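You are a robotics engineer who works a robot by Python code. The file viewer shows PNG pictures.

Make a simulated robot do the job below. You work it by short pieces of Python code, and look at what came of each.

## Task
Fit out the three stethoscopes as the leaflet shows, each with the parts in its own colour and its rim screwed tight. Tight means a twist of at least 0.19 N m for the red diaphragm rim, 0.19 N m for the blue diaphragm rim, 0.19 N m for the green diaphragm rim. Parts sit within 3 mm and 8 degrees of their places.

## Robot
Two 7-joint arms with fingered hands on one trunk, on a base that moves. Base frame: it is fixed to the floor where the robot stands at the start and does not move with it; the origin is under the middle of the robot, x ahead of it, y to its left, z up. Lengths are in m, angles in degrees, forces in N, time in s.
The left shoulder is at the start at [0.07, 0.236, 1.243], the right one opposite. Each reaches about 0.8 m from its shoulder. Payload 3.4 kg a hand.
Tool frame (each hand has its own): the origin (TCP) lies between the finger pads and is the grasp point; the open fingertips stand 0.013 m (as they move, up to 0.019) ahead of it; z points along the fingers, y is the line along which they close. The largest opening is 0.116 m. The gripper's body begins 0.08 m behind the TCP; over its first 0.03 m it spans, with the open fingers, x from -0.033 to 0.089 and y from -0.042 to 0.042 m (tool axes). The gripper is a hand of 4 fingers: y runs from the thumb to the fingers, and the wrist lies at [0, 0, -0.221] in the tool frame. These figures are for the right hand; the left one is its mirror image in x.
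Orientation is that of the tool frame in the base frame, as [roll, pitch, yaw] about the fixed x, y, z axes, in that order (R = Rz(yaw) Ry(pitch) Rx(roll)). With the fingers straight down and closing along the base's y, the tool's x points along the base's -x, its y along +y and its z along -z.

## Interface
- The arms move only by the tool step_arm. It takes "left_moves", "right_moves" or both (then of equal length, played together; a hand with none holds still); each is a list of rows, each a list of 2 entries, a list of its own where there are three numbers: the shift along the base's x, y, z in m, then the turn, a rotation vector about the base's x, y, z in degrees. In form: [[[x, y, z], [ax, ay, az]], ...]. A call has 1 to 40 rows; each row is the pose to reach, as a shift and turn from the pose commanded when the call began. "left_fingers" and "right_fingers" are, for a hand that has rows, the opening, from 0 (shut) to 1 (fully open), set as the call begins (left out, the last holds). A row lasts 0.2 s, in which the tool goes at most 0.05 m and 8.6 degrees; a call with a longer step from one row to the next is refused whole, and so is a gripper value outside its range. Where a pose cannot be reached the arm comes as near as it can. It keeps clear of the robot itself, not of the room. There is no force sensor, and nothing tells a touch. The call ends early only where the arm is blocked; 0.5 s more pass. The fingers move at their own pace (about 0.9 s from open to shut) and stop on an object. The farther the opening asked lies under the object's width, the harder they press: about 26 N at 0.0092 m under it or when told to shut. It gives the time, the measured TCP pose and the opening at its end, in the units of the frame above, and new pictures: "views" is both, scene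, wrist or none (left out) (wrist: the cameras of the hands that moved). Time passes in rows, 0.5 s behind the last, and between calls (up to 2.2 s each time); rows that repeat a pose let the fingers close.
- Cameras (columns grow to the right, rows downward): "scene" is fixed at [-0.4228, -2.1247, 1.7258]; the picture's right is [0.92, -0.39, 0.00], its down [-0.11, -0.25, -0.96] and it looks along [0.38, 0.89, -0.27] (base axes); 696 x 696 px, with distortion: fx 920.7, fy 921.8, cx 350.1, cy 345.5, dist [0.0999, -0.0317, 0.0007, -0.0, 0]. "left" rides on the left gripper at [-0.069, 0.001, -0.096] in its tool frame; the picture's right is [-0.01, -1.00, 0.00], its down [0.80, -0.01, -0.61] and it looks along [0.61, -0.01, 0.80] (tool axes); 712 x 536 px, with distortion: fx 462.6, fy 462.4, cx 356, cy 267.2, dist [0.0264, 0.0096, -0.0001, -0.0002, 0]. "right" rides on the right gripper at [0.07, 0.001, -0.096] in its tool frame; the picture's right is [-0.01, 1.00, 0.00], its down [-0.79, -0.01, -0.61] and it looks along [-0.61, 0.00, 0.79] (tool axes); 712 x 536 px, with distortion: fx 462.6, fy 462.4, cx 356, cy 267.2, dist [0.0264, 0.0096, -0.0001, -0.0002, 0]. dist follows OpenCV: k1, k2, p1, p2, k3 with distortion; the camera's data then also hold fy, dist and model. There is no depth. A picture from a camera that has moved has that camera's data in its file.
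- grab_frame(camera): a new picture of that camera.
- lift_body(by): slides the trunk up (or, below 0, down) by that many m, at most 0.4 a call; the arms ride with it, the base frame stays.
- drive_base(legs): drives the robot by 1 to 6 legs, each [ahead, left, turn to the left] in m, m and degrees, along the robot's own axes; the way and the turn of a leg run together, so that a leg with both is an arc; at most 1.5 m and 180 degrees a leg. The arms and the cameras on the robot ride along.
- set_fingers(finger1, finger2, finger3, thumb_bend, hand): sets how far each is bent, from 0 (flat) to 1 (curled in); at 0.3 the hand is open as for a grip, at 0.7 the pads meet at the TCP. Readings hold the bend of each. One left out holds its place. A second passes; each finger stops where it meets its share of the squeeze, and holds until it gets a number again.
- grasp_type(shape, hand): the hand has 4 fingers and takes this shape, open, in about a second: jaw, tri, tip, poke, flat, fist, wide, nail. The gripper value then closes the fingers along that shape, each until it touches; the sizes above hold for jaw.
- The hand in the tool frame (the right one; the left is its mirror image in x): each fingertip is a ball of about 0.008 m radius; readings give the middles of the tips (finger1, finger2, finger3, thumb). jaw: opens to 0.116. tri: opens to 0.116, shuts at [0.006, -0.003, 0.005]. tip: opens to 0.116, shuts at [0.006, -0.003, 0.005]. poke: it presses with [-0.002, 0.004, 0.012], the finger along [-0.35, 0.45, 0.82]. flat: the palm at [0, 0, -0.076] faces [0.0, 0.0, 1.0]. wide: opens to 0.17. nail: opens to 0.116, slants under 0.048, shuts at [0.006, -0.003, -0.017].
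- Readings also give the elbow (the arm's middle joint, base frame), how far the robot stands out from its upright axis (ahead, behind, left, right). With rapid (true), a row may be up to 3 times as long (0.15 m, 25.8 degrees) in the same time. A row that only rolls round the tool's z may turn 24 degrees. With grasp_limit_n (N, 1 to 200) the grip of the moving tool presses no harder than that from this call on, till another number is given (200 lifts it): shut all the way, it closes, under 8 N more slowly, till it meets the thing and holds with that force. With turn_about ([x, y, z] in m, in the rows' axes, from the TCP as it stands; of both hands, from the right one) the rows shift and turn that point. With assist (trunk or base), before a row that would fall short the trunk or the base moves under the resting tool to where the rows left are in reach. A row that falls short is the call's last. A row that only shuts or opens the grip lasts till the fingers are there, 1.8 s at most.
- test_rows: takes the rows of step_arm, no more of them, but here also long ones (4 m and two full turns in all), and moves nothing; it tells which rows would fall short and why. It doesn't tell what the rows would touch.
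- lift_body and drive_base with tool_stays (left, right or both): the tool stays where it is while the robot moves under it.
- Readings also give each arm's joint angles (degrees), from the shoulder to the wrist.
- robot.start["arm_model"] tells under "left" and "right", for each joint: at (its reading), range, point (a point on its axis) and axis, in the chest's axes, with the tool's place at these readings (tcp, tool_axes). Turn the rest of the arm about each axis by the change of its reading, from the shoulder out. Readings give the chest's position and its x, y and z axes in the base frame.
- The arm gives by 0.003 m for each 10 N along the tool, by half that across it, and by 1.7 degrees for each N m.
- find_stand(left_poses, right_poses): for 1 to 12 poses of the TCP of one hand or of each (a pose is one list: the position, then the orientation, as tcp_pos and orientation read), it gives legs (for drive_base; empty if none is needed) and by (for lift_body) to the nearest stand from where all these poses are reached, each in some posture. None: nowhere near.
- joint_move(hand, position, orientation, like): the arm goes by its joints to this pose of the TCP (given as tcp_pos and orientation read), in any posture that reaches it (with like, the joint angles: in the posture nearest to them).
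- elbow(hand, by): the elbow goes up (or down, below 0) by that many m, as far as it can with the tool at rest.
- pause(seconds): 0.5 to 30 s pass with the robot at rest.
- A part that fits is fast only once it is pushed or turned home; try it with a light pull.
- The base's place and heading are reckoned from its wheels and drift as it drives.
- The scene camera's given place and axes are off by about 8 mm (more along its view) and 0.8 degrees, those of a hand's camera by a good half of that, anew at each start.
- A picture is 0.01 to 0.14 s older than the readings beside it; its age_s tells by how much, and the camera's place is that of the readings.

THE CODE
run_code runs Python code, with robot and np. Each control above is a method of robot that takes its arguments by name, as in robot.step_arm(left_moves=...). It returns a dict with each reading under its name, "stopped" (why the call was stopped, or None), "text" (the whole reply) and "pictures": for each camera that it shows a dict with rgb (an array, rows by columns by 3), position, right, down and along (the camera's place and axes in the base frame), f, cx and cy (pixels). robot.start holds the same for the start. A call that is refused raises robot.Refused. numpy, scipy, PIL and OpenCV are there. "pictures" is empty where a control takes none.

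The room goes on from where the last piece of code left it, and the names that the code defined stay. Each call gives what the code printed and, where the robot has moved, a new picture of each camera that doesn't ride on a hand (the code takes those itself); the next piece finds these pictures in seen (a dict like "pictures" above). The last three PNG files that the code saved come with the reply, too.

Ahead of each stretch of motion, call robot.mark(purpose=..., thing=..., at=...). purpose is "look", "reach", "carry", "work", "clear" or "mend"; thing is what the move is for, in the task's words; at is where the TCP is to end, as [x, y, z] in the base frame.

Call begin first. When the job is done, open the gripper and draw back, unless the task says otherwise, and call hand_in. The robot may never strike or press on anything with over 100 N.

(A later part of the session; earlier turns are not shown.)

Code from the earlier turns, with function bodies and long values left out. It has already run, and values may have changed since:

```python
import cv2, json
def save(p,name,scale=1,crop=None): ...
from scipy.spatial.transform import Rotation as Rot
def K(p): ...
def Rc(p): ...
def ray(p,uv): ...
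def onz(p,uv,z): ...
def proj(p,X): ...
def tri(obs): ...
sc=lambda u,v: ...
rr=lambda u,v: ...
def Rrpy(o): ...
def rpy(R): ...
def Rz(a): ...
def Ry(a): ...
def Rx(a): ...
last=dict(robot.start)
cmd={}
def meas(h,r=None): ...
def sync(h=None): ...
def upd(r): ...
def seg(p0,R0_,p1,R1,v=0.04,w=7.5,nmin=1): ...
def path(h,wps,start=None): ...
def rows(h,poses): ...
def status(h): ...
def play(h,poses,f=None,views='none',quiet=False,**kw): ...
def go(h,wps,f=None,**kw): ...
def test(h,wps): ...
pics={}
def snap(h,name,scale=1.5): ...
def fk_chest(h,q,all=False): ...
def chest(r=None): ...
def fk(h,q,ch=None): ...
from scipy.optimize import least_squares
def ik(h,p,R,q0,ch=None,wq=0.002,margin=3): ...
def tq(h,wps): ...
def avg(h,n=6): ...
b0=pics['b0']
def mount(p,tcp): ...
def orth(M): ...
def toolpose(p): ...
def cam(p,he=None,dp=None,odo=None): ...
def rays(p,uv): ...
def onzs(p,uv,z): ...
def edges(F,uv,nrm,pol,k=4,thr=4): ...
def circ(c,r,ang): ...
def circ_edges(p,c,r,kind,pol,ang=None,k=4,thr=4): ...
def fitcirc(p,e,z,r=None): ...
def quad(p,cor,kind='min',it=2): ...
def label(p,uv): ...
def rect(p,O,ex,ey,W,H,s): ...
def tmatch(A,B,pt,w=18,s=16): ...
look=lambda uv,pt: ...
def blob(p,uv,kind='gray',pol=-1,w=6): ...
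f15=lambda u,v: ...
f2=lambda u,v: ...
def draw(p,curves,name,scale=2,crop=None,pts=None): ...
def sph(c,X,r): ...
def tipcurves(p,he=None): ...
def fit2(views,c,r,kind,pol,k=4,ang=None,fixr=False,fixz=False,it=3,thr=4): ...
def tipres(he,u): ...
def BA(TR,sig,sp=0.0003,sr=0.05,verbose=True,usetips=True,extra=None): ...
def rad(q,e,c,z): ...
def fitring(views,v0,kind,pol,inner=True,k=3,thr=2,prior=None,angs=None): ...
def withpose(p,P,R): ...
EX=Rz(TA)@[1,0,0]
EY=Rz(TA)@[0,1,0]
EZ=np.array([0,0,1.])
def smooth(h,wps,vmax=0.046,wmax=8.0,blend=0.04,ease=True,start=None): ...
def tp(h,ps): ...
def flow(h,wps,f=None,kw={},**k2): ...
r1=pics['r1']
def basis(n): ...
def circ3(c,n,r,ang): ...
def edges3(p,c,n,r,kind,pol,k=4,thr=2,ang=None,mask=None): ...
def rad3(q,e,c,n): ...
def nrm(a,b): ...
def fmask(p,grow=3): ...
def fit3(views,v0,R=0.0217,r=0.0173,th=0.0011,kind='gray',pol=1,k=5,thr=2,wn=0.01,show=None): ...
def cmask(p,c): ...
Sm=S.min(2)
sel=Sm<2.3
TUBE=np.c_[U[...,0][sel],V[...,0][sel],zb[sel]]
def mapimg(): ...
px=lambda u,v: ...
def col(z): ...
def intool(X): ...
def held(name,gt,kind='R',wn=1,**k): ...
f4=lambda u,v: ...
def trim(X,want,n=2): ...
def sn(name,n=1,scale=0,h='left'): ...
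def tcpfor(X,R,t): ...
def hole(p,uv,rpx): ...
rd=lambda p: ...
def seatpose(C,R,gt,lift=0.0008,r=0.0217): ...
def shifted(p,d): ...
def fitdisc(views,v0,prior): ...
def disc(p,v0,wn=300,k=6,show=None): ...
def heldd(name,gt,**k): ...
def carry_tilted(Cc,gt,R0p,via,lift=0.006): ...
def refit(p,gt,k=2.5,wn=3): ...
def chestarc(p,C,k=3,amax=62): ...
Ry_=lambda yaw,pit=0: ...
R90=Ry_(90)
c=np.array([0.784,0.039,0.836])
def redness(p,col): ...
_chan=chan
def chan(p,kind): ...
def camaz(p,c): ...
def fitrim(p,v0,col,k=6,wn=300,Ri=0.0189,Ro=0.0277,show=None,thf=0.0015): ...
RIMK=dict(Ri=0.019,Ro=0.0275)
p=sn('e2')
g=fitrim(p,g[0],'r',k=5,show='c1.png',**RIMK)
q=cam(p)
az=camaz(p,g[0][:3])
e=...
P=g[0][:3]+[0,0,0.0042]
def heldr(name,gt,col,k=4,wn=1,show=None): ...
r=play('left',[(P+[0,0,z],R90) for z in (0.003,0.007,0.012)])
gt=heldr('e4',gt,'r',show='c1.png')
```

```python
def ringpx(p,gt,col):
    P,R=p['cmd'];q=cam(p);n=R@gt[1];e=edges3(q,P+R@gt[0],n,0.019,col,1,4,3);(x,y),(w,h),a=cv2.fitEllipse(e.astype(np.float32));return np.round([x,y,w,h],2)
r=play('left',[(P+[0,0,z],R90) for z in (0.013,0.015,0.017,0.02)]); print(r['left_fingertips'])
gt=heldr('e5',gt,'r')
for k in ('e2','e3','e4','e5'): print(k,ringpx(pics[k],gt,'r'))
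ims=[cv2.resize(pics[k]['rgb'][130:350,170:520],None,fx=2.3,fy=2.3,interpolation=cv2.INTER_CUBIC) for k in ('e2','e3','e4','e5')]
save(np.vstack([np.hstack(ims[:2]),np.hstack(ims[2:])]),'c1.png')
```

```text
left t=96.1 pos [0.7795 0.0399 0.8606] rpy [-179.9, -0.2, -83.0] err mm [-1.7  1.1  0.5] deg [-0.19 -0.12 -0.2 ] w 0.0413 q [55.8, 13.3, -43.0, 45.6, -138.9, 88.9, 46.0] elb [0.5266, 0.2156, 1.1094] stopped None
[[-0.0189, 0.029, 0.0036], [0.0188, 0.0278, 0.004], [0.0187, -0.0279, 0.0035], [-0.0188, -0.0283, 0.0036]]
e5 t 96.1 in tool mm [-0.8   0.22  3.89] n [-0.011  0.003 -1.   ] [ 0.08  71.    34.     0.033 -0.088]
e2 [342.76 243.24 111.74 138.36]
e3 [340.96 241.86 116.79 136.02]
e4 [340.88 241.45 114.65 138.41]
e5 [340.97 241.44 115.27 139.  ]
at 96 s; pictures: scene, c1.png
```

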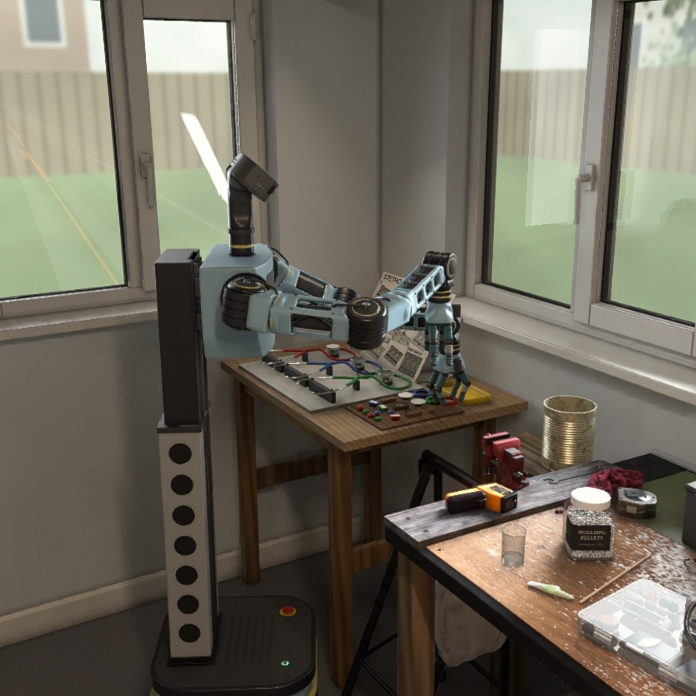

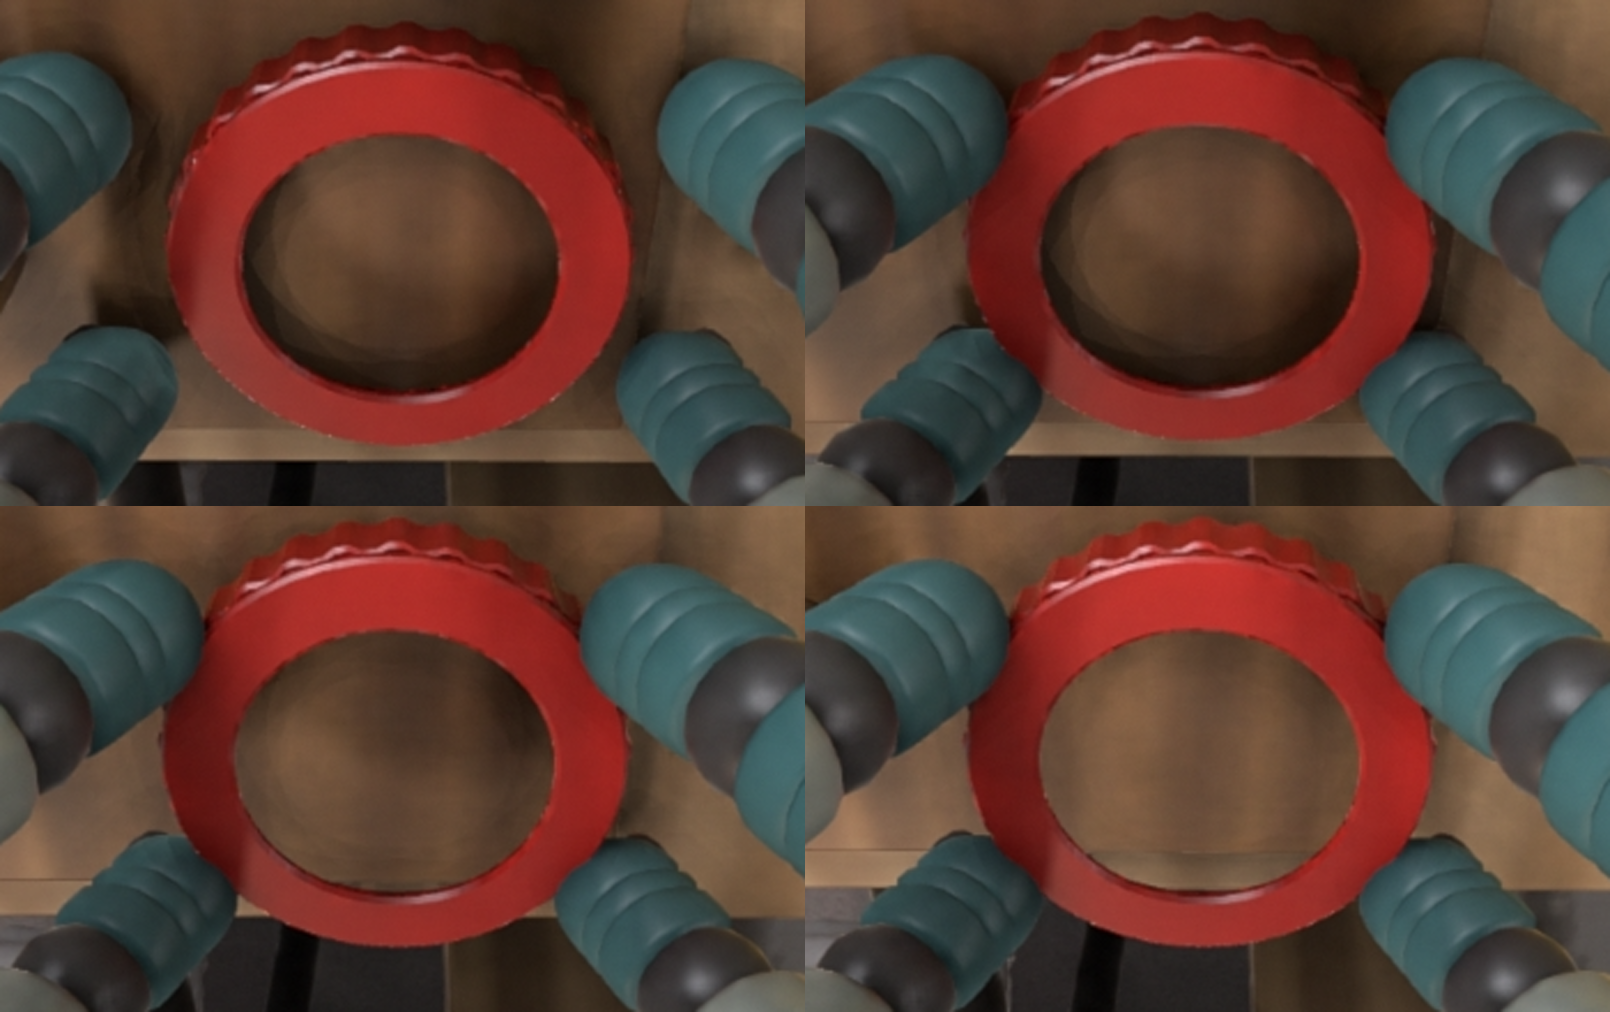

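```python
Cr=np.array([0.6675,0.6345,0.8665])
Y0=262
w=[(cmd['left'][0]+[-0.006,0.03,0.05],Ry_(105)),((0.735,0.25,0.925),Ry_(160)),((0.69,0.47,0.925),Ry_(220)),(Cr+[0.003,-0.025,0.05],Ry_(257)),(Cr+[0,0,0.0035+0.014+0.014],Ry_(Y0))]
ps=smooth('left',w,wmax=8.3);ps.append(ps[-1]);t=tp('left',ps);print(t,len(ps))
print(rows('left',ps)[-1])
```

```text
every row is in reach 23
[[-0.11374206393473452, 0.5957130205622911, 0.03793554921437159], [0.0, 0.0, 172.0]]
at 96 s; pictures: scene
```

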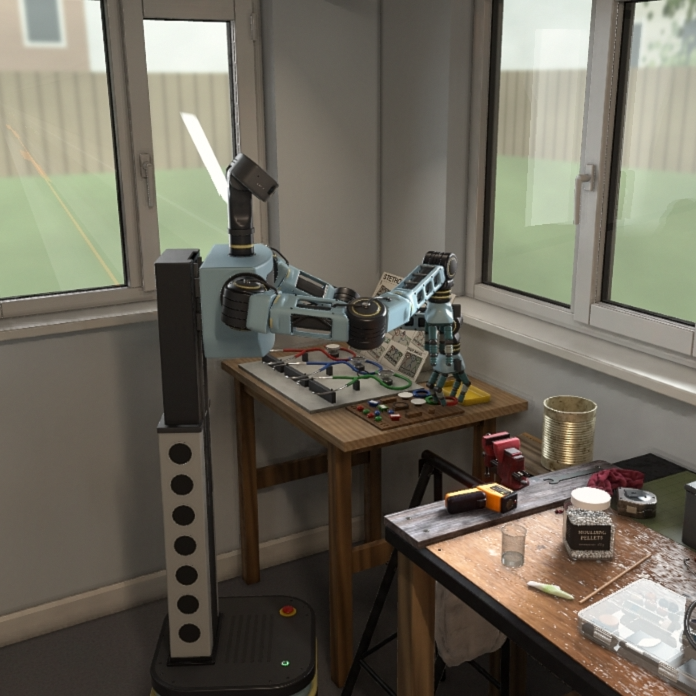

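```python
r=play('left',ps);print(r['left_fingertips'])
gt=heldr('e6',gt,'r');p=pics['e6'];print(ringpx(p,gt,'r'));q=cam(p);A=np.arange(0,361,5)
draw(p,[proj(q,circ(Cr+[0,0,0.0035],0.0241,A)),proj(q,circ(Cr+[0,0,0.002],0.0218,A))],'c1.png',4,(180,80,510,350))
```

```text
left t=101.9 pos [0.6658 0.6326 0.9001] rpy [-179.9, 0.2, 89.3] err mm [-1.7 -1.9  2.1] deg [-0.2  0.1  0.1] w 0.0379 q [-7.5, 66.1, 25.9, 53.2, -119.0, 88.9, 156.4] elb [0.3931, 0.4946, 1.1435] stopped None
[[-0.0189, 0.0269, 0.0052], [0.019, 0.0267, 0.0052], [0.0194, -0.0271, 0.0044], [-0.0189, -0.0274, 0.0036]]
e6 t 101.9 in tool mm [4.6  1.81 4.57] n [ 0.131  0.054 -0.99 ] [ 0.11   1.    11.     0.062 -0.   ]
Traceback (most recent call last):
  File "code79", line 3, in <module>
    gt=heldr('e6',gt,'r');p=pics['e6'];print(ringpx(p,gt,'r'));q=cam(p);A=np.arange(0,361,5)
                                             ~~~~~~^^^^^^^^^^
  File "code77", line 3, in ringpx
    P,R=p['cmd'];q=cam(p);n=R@gt[1];e=edges3(q,P+R@gt[0],n,0.019,col,1,4,3);(x,y),(w,h),a=cv2.fitEllipse(e.astype(np.float32));return np.round([x,y,w,h],2)
                                                                                          ~~~~~~~~~~~~~~^^^^^^^^^^^^^^^^^^^^^^
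cv2.error: OpenCV(4.12.0) /io/opencv/modules/imgproc/src/shapedescr.cpp:361: error: (-201:Incorrect size of input array) There should be at least 5 points to fit the ellipse in function 'fitEllipseNoDirect'
at 102 s; pictures: scene
```

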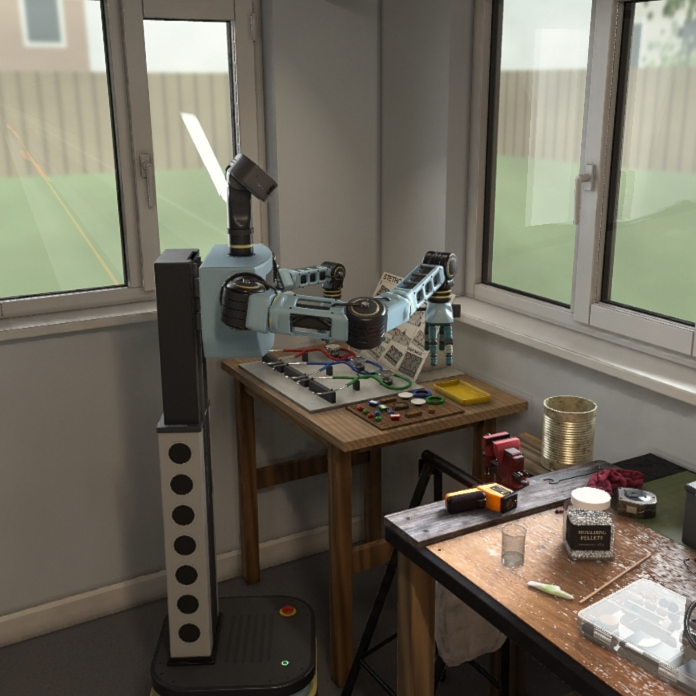

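```python
save(pics['e6'],'c1.png',2)
S2=avg('scene',6)
save(S2,'c2.png',6,(240,330,500,440))
```

```text
at 102 s; pictures: c1.png, c2.png
```

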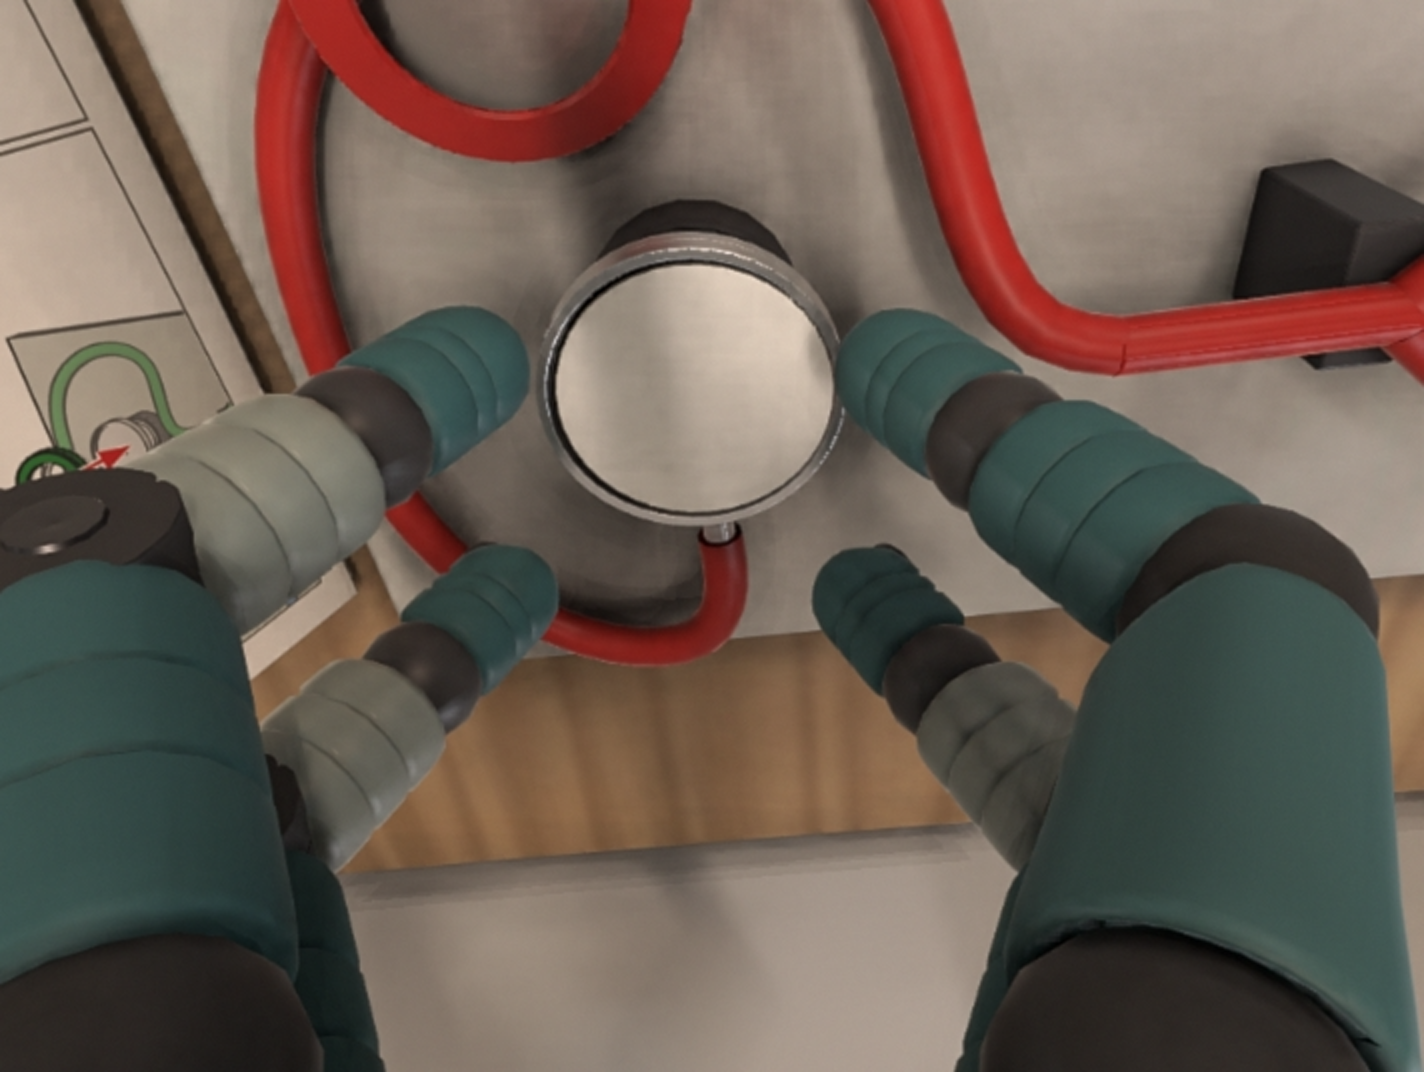

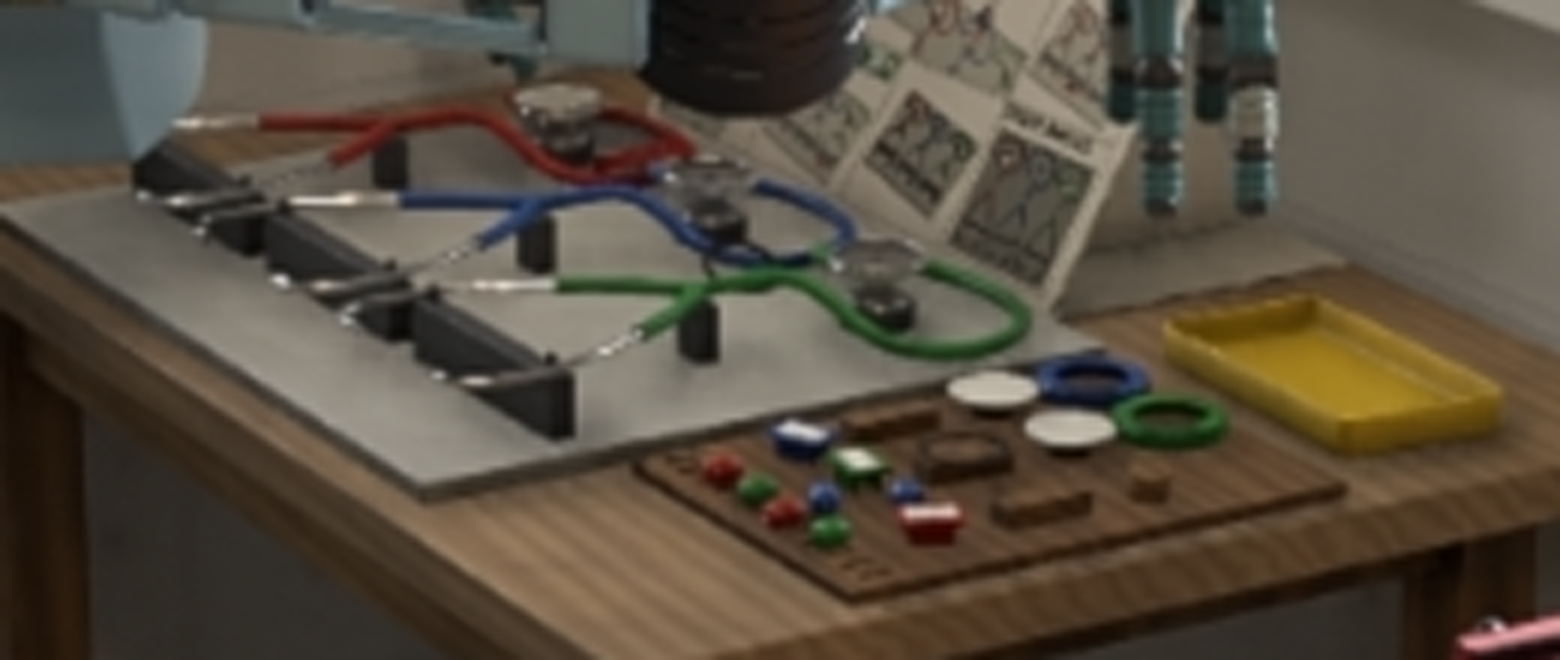

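```python
p=pics['e6'];q=cam(p)
gd=disc(p,np.r_[Cr+[0,0,0.0017],0,0],k=8,wn=300);print('disc',gd)
pi=np.array([(352,5),(378,52),(430,93),(490,112),(550,105),(600,72),(627,20)])/2;po=np.array([(292,15),(325,72),(385,122),(460,155),(520,161),(590,143),(650,95),(684,30)])/2
for a,b in [(0,0),(-0.2,0.1),(0.2,-0.1)]:
    c=onz(q,(245,-10),0.845)
    s=least_squares(lambda u:np.r_[rad3(q,pi,u[:3]-nrm(*u[3:])*0.0015,nrm(*u[3:]))-0.019,rad3(q,po,u[:3],nrm(*u[3:]))-0.0275]*1000,np.r_[c,a,b],x_scale=[1e-3]*3+[.05,.05]);print(s.x,np.std(s.fun))
X=s.x[:3]-gd[0][:3];print(X@EX,X@EY,X[2])
```

```text
disc (array([ 0.6665,  0.6336,  0.8667, -0.    ,  0.0002]), 0.048, 92)
[ 0.6942  0.5824  0.8468 -0.153   0.5773] 0.21949619944220555
[ 0.6942  0.5824  0.8468 -0.153   0.5773] 0.21949619832610542
[ 0.6942  0.5824  0.8468 -0.153   0.5773] 0.21949618809289587
0.021065923092954596 -0.05423977943787469 -0.019901715450730495
at 102 s; pictures: none, as the robot has not moved
```

```python
Cr2=gd[0][:3]-[0,0,0.0017]
robot.mark(purpose='mend',thing='red diaphragm rim',at=[0.694,0.585,0.85])
Rv=Rx(-12)@Ry_(268)
r=flow('left',[((0.692,0.592,0.905),Rv)],f=0.50)
r=play('left',[cmd['left']],quiet=True) if False else r
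p=sn('f1',n=3,scale=2)
```

```text
left t=103.1 pos [0.6874 0.5938 0.9053] rpy [-178.7, 12.1, 95.4] err mm [-4.6  1.8  0.3] deg [-0.17  0.18  0.04] w 0.0568 q [13.5, 65.7, 13.1, 41.1, -115.2, 94.5, 157.8] elb [0.4277, 0.4776, 1.1498] stopped None
at 103 s; pictures: scene, f1.png
```

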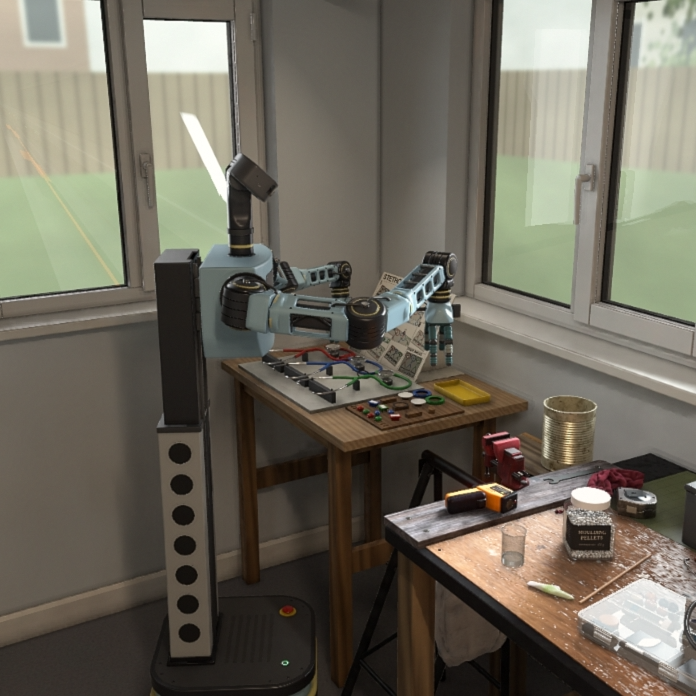

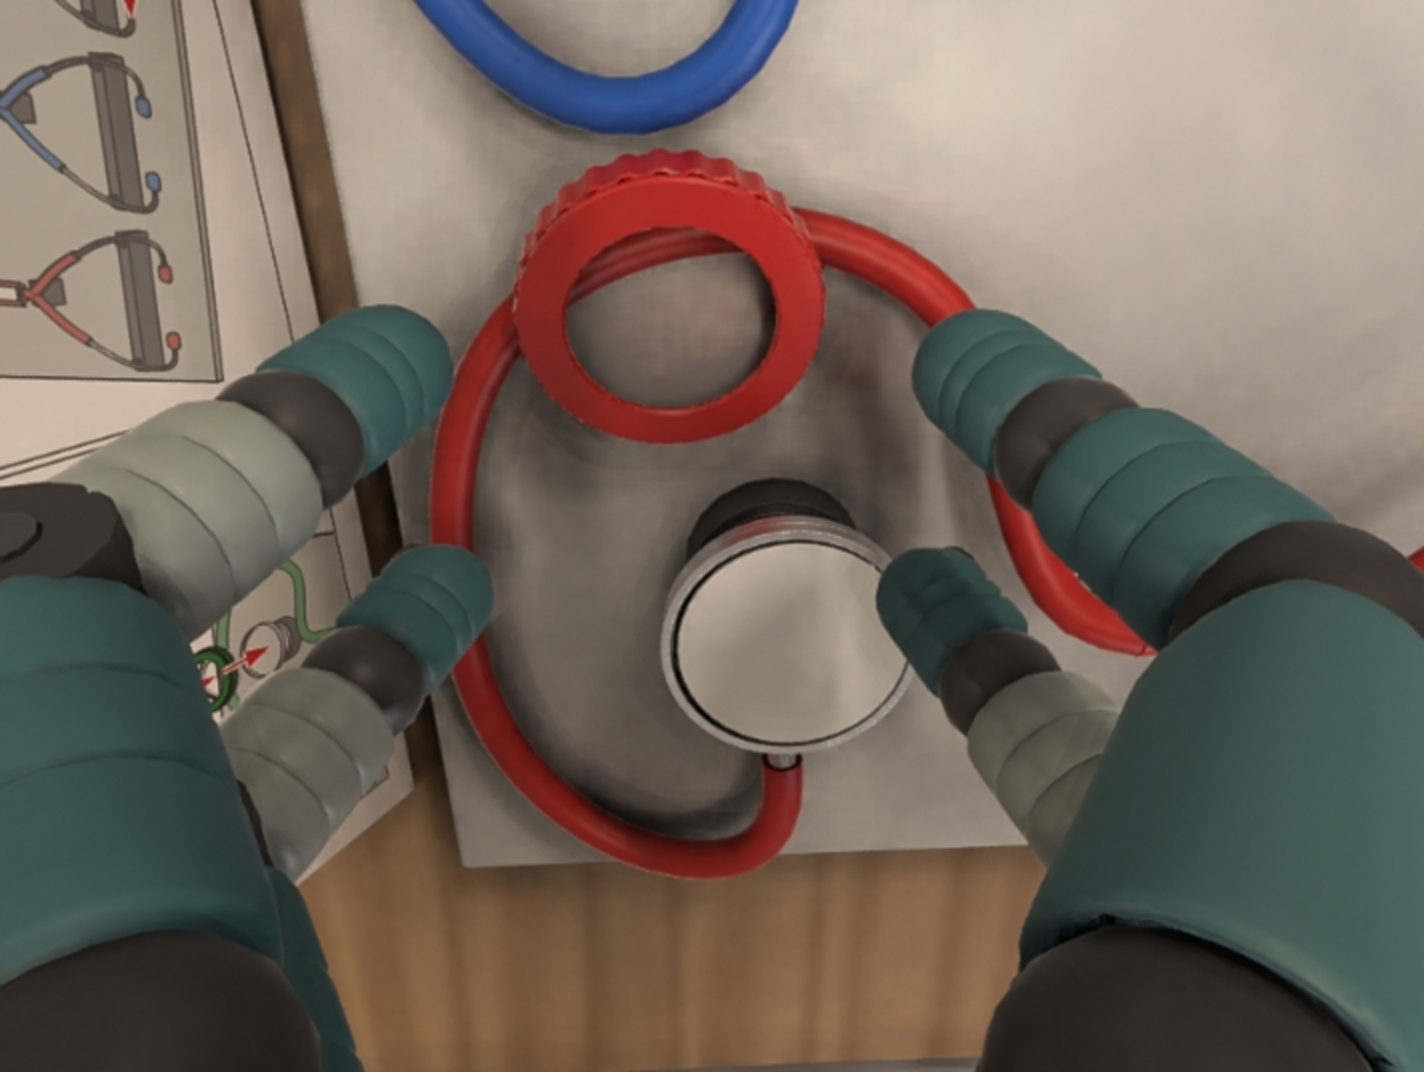

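```python
p=pics['f1'];gd1=disc(p,np.r_[Cr+[0.003,0,0.0017],0,0],k=8,wn=300);print('disc',gd1)
e6s=shifted(pics['e6'],gd1[0][:3]-gd[0][:3])
def chanG(p): return p['rgb'][...,1].astype(float)
_chan2=chan
def chan(p,kind):
    if kind=='G': return chanG(p)
    if kind=='Y': return p['rgb'].astype(float)@[0.299,0.587,0.114]
    return _chan2(p,kind)
v=np.r_[s.x[:3]+gd1[0][:3]-gd[0][:3],s.x[3:]]
for it in range(4):
    n=nrm(*v[3:]);a,b=basis(n);E=[]
    for pp in (e6s,p):
        q=cam(pp);d=q['position']-v[:3];az=np.degrees(np.arctan2(d@b,d@a));k=[8,5,3,3][it]
        E.append((q,edges3(q,v[:3]-n*0.0015,n,0.019,'G',-1,k,4,ang=az+180+np.arange(-85,86,3.)),edges3(q,v[:3],n,0.0275,'G',1,k,4,ang=az+180+np.arange(-70,71,3.)),edges3(q,v[:3]-n*0.009,n,0.0279,'G',1,k,4,ang=az+np.arange(-45,46,2.))))
    def f(u):
        n=nrm(*u[3:]);return np.concatenate([np.r_[rad3(q,ei,u[:3]-n*0.0015,n)-0.019,rad3(q,eo,u[:3],n)-0.0275,(rad3(q,eb,u[:3]-n*0.009,n)-0.0279)*0.5 if len(eb) else []] for q,ei,eo,eb in E])*1000
    ss=least_squares(f,v,loss='soft_l1',f_scale=0.15,x_scale=[1e-3]*3+[.05,.05]);v=ss.x
print(v,np.median(np.abs(ss.fun)),np.degrees(np.arccos(nrm(*v[3:])[2])));RV=v.copy()
X=v[:3]-gd1[0][:3];print(X@EX,X@EY,X[2]);n=nrm(*v[3:]);q=cam(p)
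draw(p,[proj(q,circ3(v[:3],n,0.019,A)),proj(q,circ3(v[:3],n,0.0275,A)),proj(q,circ3(v[:3]-n*0.009,n,0.0279,A))],'c1.png',4,(190,20,520,290))
print('lowest',circ3(v[:3]-n*0.009,n,0.0275,A)[:,2].min())
```

```text
disc (array([ 0.6679,  0.6338,  0.867 , -0.0001,  0.0001]), 0.042, 81)
[ 0.6967  0.5811  0.8453 -0.0421  0.4167] 0.18133087287556388 22.724781852865437
0.02194921062036064 -0.05595277883859681 -0.021658473667473643
Traceback (most recent call last):
  File "code83", line 21, in <module>
    draw(p,[proj(q,circ3(v[:3],n,0.019,A)),proj(q,circ3(v[:3],n,0.0275,A)),proj(q,circ3(v[:3]-n*0.009,n,0.0279,A))],'c1.png',4,(190,20,520,290))
                                       ^
NameError: name 'A' is not defined
at 103 s; pictures: none, as the robot has not moved
```

```python
A=np.arange(0,361,5)
draw(p,[proj(q,circ3(v[:3],n,0.019,A)),proj(q,circ3(v[:3],n,0.0275,A)),proj(q,circ3(v[:3]-n*0.009,n,0.0279,A))],'c1.png',4,(190,20,520,290))
print('lowest',circ3(v[:3]-n*0.009,n,0.0275,A)[:,2].min())
C1=gd1[0][:3]-[0,0,0.0017]
uvw=lambda X:np.round(np.c_[(np.atleast_2d(X)-C1)@EX,(np.atleast_2d(X)-C1)@EY,np.atleast_2d(X)[:,2]-C1[2]+0.036]*1e3,1)
for u in [(452,540),(453,450),(472,375),(505,322),(620,260),(700,243),(815,229),(880,252),(940,300)]:
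    print(u,[uvw(onz(q,np.array(u)/2,C1[2]-0.036+h))[0] for h in (0.0045,0.010)])
print('blue',[uvw(onz(q,np.array(u)/2,C1[2]-0.036+0.012))[0] for u in [(440,0),(520,70),(630,104),(720,70),(765,0)]])
print('mat corner',uvw(onz(q,(466/2,866/2),C1[2]-0.036)))
T=TUBE[(TUBE[:,1]<-0.03)&(TUBE[:,0]>-0.04)]
Sx=Sm[sel][(TUBE[:,1]<-0.03)&(TUBE[:,0]>-0.04)]
for a0 in range(-120,-20,10):
    an=np.degrees(np.arctan2(T[:,1],T[:,0]));m=(np.abs(an-a0)<3);i=np.argmin(np.where(m,Sx,99));print(a0,T[i]*1e3+[0,0,36],Sx[i].round(2))
```

```text
lowest 0.8263718414277762
(452, 540) [array([70.7, -9.6,  4.5]), array([ 69.1, -12.1,  10. ])]
(453, 450) [array([ 67.5, -30.2,   4.5]), array([ 65.9, -32.1,  10. ])]
(472, 375) [array([ 61.4, -45.9,   4.5]), array([ 60. , -47.4,  10. ])]
(505, 322) [array([ 53.5, -56.3,   4.5]), array([ 52.3, -57.4,  10. ])]
(620, 260) [array([ 30.1, -67.4,   4.5]), array([ 29.7, -68.2,  10. ])]
(700, 243) [array([ 14.7, -70. ,   4.5]), array([ 14.7, -70.8,  10. ])]
(815, 229) [array([ -7.2, -71.9,   4.5]), array([ -6.5, -72.5,  10. ])]
(880, 252) [array([-19.8, -67.3,   4.5]), array([-18.7, -68.1,  10. ])]
(940, 300) [array([-32. , -57.8,   4.5]), array([-30.6, -58.9,  10. ])]
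blue [array([  55.8, -110. ,   12. ]), array([ 44.1, -99.7,  12. ]), array([ 26. , -94.1,  12. ]), array([ 10.4, -98.9,  12. ]), array([   2.8, -108.8,   12. ])]
mat corner [[82.  87.9 -0. ]]
-120 [-34. -53.  16.] 0.19
-110 [-22. -65.  12.] 1.06
-100 [-14. -69.  14.] 1.86
-90 [  0. -71.   7.] 0.22
-80 [ 16. -71.   8.] 0.28
-70 [ 26. -69.   6.] 0.26
-60 [ 36. -65.   6.] 0.11
-50 [ 50. -55.   8.] 0.19
-40 [ 58. -47.   6.] 0.12
-30 [ 64. -35.   5.] 0.24
at 103 s; pictures: c1.png
```

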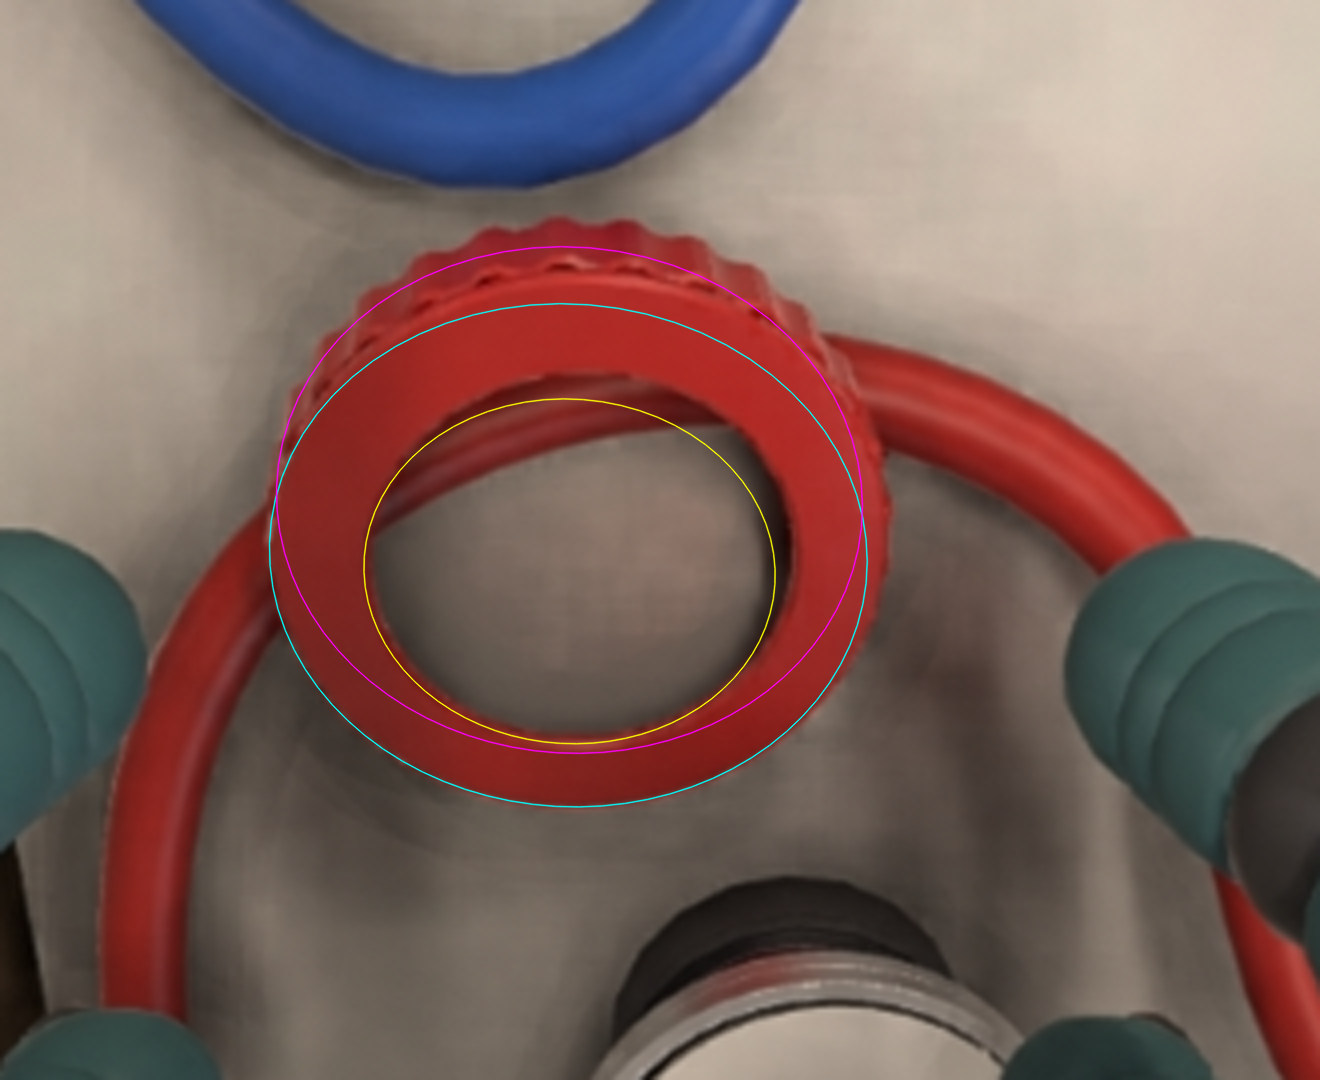

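```python
z4=lambda L,o=(190,20),s=4:(np.array(L,float)+.5)/s-.5+o
it_=z4([(610,374),(540,377),(470,405),(410,455),(700,395),(760,450)]);ib=z4([(377,570),(400,650),(480,720),(580,735),(680,715),(760,645),(790,560)])
ot=z4([(274,560),(300,660),(370,745),(470,797),(580,806),(690,790),(790,730),(860,640),(884,540),(580,277),(450,305),(700,295)])
q6=cam(e6s)
def f(u,w6=1):
    n=nrm(*u[3:5]);return np.r_[rad3(q,it_,u[:3],n)-0.019,rad3(q,ib,u[:3]-n*0.0015,n)-0.019,rad3(q,ot,u[:3],n)-0.0275,w6*(rad3(q6,pi,u[:3]-n*0.0015,n)-0.019),w6*(rad3(q6,po,u[:3],n)-0.0275)]*1000
for w6 in (0,1):
    ss=least_squares(f,v,args=(w6,),x_scale=[1e-3]*3+[.05,.05]);n=nrm(*ss.x[3:]);print(ss.x,np.std(ss.fun),np.degrees(np.arccos(n[2])),uvw(ss.x[:3]),'lowest',uvw(circ3(ss.x[:3]-n*0.009,n,0.0275,A))[:,2].min())
v=ss.x;RV=v.copy()
draw(p,[proj(q,circ3(v[:3],n,0.019,A)),proj(q,circ3(v[:3],n,0.0275,A)),proj(q,circ3(v[:3]-n*0.009,n,0.0279,A))],'c1.png',4,(190,20,520,290))
```

```text
[ 0.6953  0.579   0.8495 -0.1343  0.3477] 0.2300306511990969 20.43948427894004 [[ 20.4 -57.9  20.2]] lowest 2.2
[ 0.6953  0.5792  0.8494 -0.1392  0.3417] 0.43096965635574835 20.250815068534983 [[ 20.3 -57.7  20.2]] lowest 2.2
at 103 s; pictures: c1.png
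```

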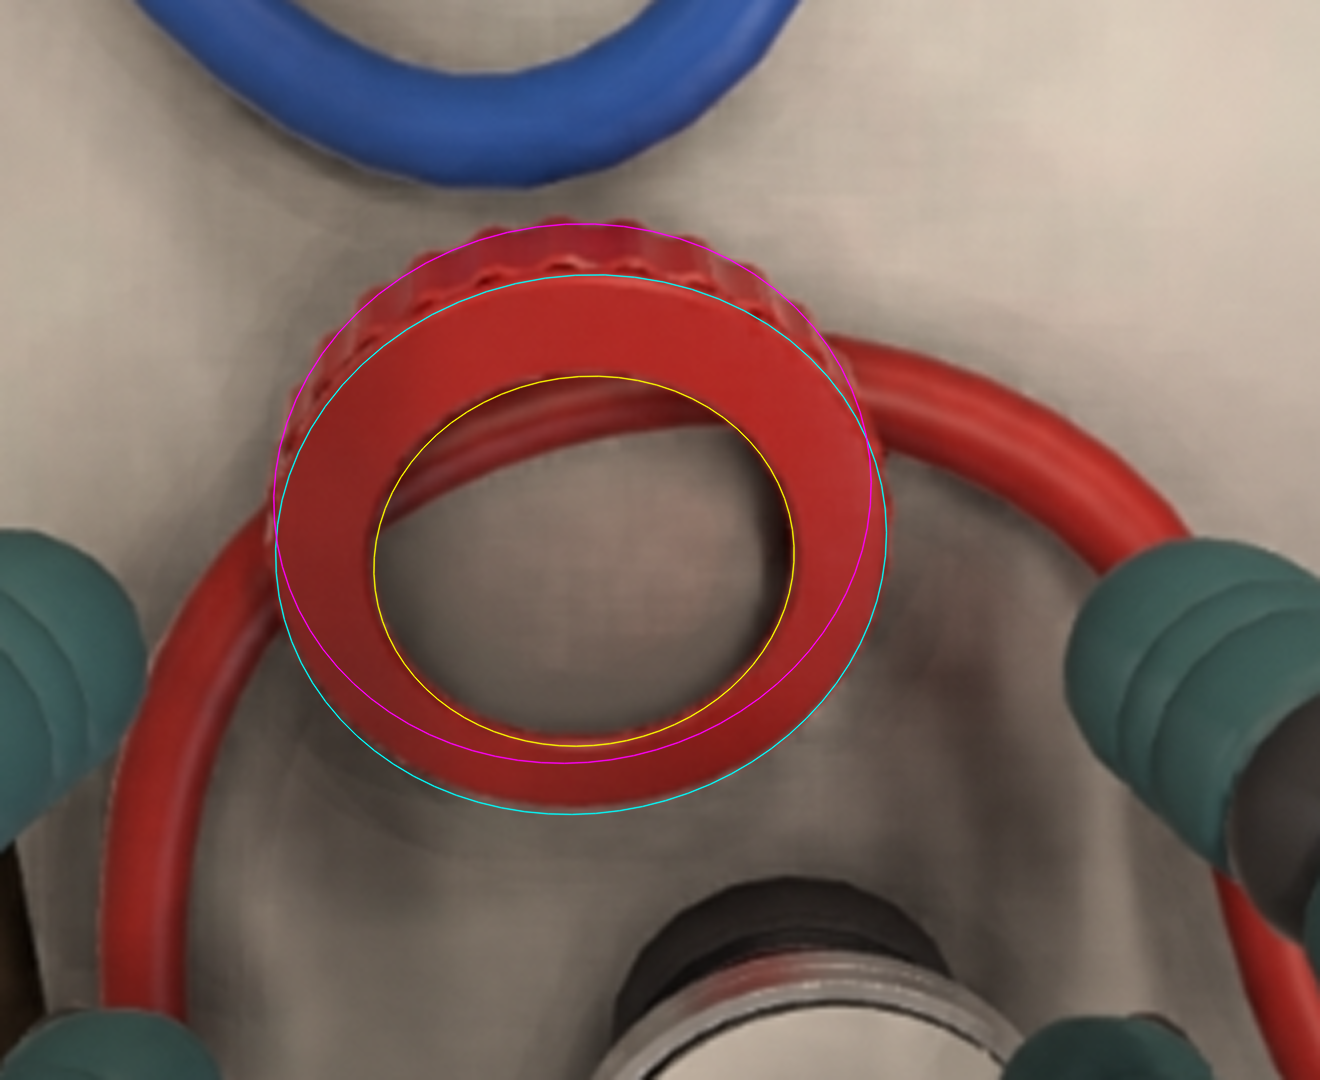

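```python
def onx(p,uv,x):
    P,R=toolpose(p);o,d=ray(cam(p),uv);o=R.T@(o-P);d=R.T@d;return o+d*(x-o[0])/d[0]
print(onx(r1,(357/2,437/2),-0.019),onx(r1,(418/2,675/2),0.019),onx(r1,(1245/2,625/2),-0.019),onx(r1,(45/2,520/2),-0.028))
from scipy.interpolate import splprep,splev
M0=1.5 # mat level in the uvw scale
ctl=np.array([(-60,0,36),(-47,-14,33),(-41,-32,26),(-34,-53,16),(-20,-66.5,11),(0,-71.5,7.5),(15,-70.5,6.5),(30,-67.5,6),(42,-62.5,6),(53,-56,6),(61,-46,6),(67,-30,6),(70,-10,6),(69,20,6),(60,45,7),(45,64,10),(26,72.5,13),(10,68,18),(1,55,23),(0,38,26),(0,24,26)],float)
tck,_=splprep(ctl.T,s=2);TB=np.array(splev(np.linspace(0,1,300),tck)).T
TUB=np.vstack([TB,TB+[0,-166.7,0],TB+[0,166.7,0]])
toW=lambda L,C:C+(L[:,0:1]*EX+L[:,1:2]*EY+(L[:,2:3]-36)*EZ)*1e-3
draw(p,[proj(q,toW(TB,C1)),proj(q,toW(TB+[0,-166.7,0],C1)[150:])],'c1.png',2)
def fingerpts(y):
    out=[]
    for sx in (-1,1):
        for sy in (-1,1):
            T=np.array([sx*0.019,sy*y,0.005]);K1=np.array([sx*0.019,sy*(y+0.010),-0.0145]);K2=np.array([sx*0.019,sy*(y*0.6+0.042),-0.038])
            out.append(np.vstack([T+(K1-T)*t for t in np.linspace(0,1,6)]+[K1+(K2-K1)*t for t in np.linspace(.2,1,5)]))
    return np.array(out)
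def clear(P,R,y,C,fp=None):
    F=(fingerpts(y) if fp is None else fp)@R.T+P; res=[]
    for Ff in F:
        L=np.c_[(Ff-C)@EX,(Ff-C)@EY,Ff[:,2]-C[2]+0.036]*1e3
        dt=np.linalg.norm(L[:,None]-TUB[None],axis=2).min()-12.5;dm=L[:,2].min()-8-M0
        dc=min(np.hypot(np.maximum(np.hypot(L[:,0],L[:,1]-dv)-24.2,0),np.maximum(np.abs(L[:,2]-33)-6.5,0)).min()-8 for dv in(0,-166.7,166.7))
        res.append([dt,dm,dc])
    return np.array(res)
n=nrm(*RV[3:]);ax=np.cross(EZ,n);Rn=Rot.from_rotvec(ax/np.linalg.norm(ax)*np.arccos(n[2])).as_matrix()
for yaw in range(240,330,8):
    R=Rn@Ry_(yaw);P=RV[:3]-R@[0,0,0.0025]
    c1=clear(P,R,0.029,C1);c2=clear(P,R,0.033,C1);print(yaw,'closed tube',c1[:,0].round(1),'open tube',c2[:,0].round(1),'mat',c2[:,1].min().round(1),'chest',c2[:,2].min().round(1))
```

```text
[-0.019   0.0353 -0.0116] [ 0.019   0.0358 -0.0105] [-0.019  -0.0485 -0.0413] [-0.028   0.049  -0.0396]
240 closed tube [-3.3  7.3 14.   1.9] open tube [-4.2  8.4 12.6  3.7] mat -4.4 chest -8.0
248 closed tube [-4.5  9.3  6.8  0.2] open tube [-6.  10.5  5.   1.1] mat -3.8 chest -6.9
256 closed tube [-3.2 11.7  2.  -0.2] open tube [-4.5 13.1  0.1 -0.7] mat -3.0 chest -0.5
264 closed tube [-0.4 14.6  1.1  0.8] open tube [-1.2 16.4 -0.7 -1. ] mat -1.9 chest 5.3
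272 closed tube [ 2.8 12.6  2.1  3.2] open tube [ 2.5 13.9 -0.2  0.5] mat -0.7 chest 11.5
280 closed tube [ 6.  10.2  3.7  6.5] open tube [ 6.3 11.1  1.1  3.5] mat 0.8 chest 17.3
288 closed tube [ 7.   7.6  4.1 10.5] open tube [8.2 8.1 0.6 7.5] mat 1.1 chest 22.8
296 closed tube [ 3.6  5.   0.9 14.8] open tube [ 4.2  5.1 -2.5 12.1] mat -0.3 chest 20.0
304 closed tube [ 1.4  2.5 -2.6 19.4] open tube [ 1.2  2.3 -5.5 16.9] mat -1.6 chest 14.4
312 closed tube [ 0.6  0.6 -4.4 24. ] open tube [-0.1 -0.  -5.6 22. ] mat -2.7 chest 8.3
320 closed tube [ 1.2 -0.2 -3.8 27.8] open tube [ 0.5 -1.1 -2.9 27.3] mat -3.6 chest 2.5
328 closed tube [ 2.5  0.3 -1.4 23.8] open tube [ 2.3 -0.4  0.7 23.9] mat -4.3 chest -3.8
at 103 s; pictures: c1.png
```

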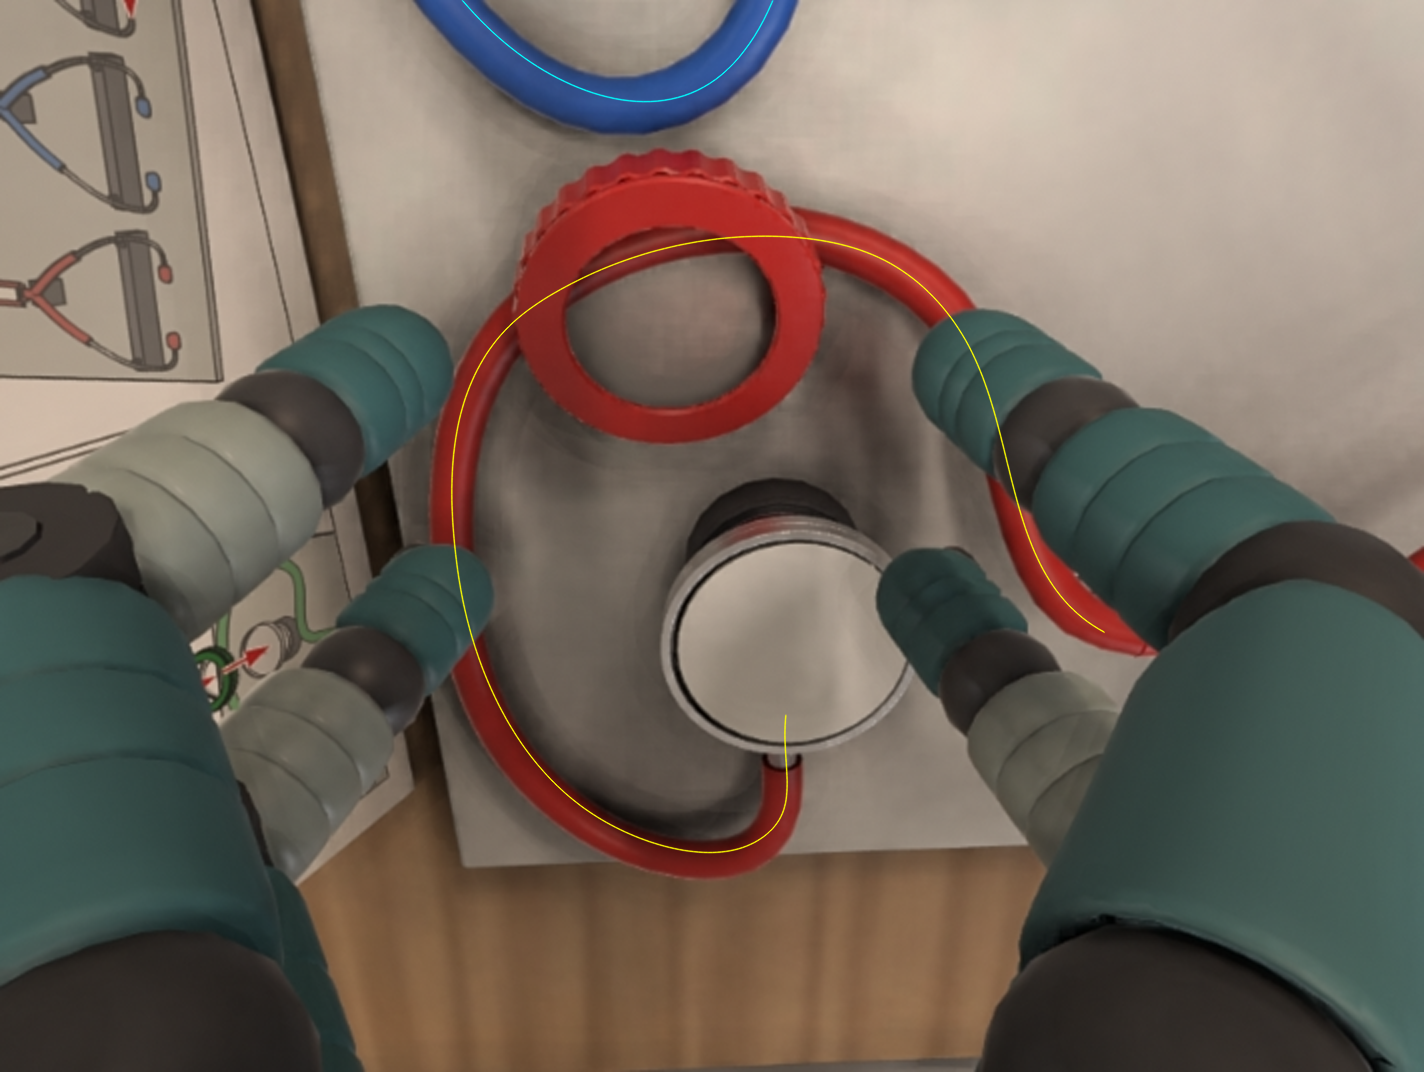

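```python
Rn2=Rot.from_rotvec(ax/np.linalg.norm(ax)*(np.arccos(n[2])-np.radians(1.5))).as_matrix()
for yaw in (276,279,282,285):
    R=Rn2@Ry_(yaw);P=RV[:3]-R@[0,0,0.0027]
    c2=clear(P,R,0.033,C1)
    qq,e=ik('left',P,R,last['left_joint angles'],margin=0)
    print(yaw,c2[:,0].round(1),c2[:,1].min().round(1),np.round(qq),round(e,1),tp('left',smooth('left',[(P-R@[0,0,0.02],R),(P,R)])))
```

```text
276 [ 4.3 12.2  1.3  2.3] 0.8 [  13.   60.   17.   35. -113.   86.  159.] 0.0 every row is in reach
279 [ 5.7 11.2  1.7  3.5] 1.3 [  13.   60.   17.   35. -113.   86.  162.] 0.0 every row is in reach
282 [ 7.  10.1  1.9  4.8] 1.8 [  13.   60.   17.   35. -113.   86.  165.] 0.0 every row is in reach
285 [8.3 9.  1.5 6.3] 2.4 [  13.   60.   17.   35. -113.   86.  168.] 0.0 every row is in reach
at 103 s; pictures: scene
```

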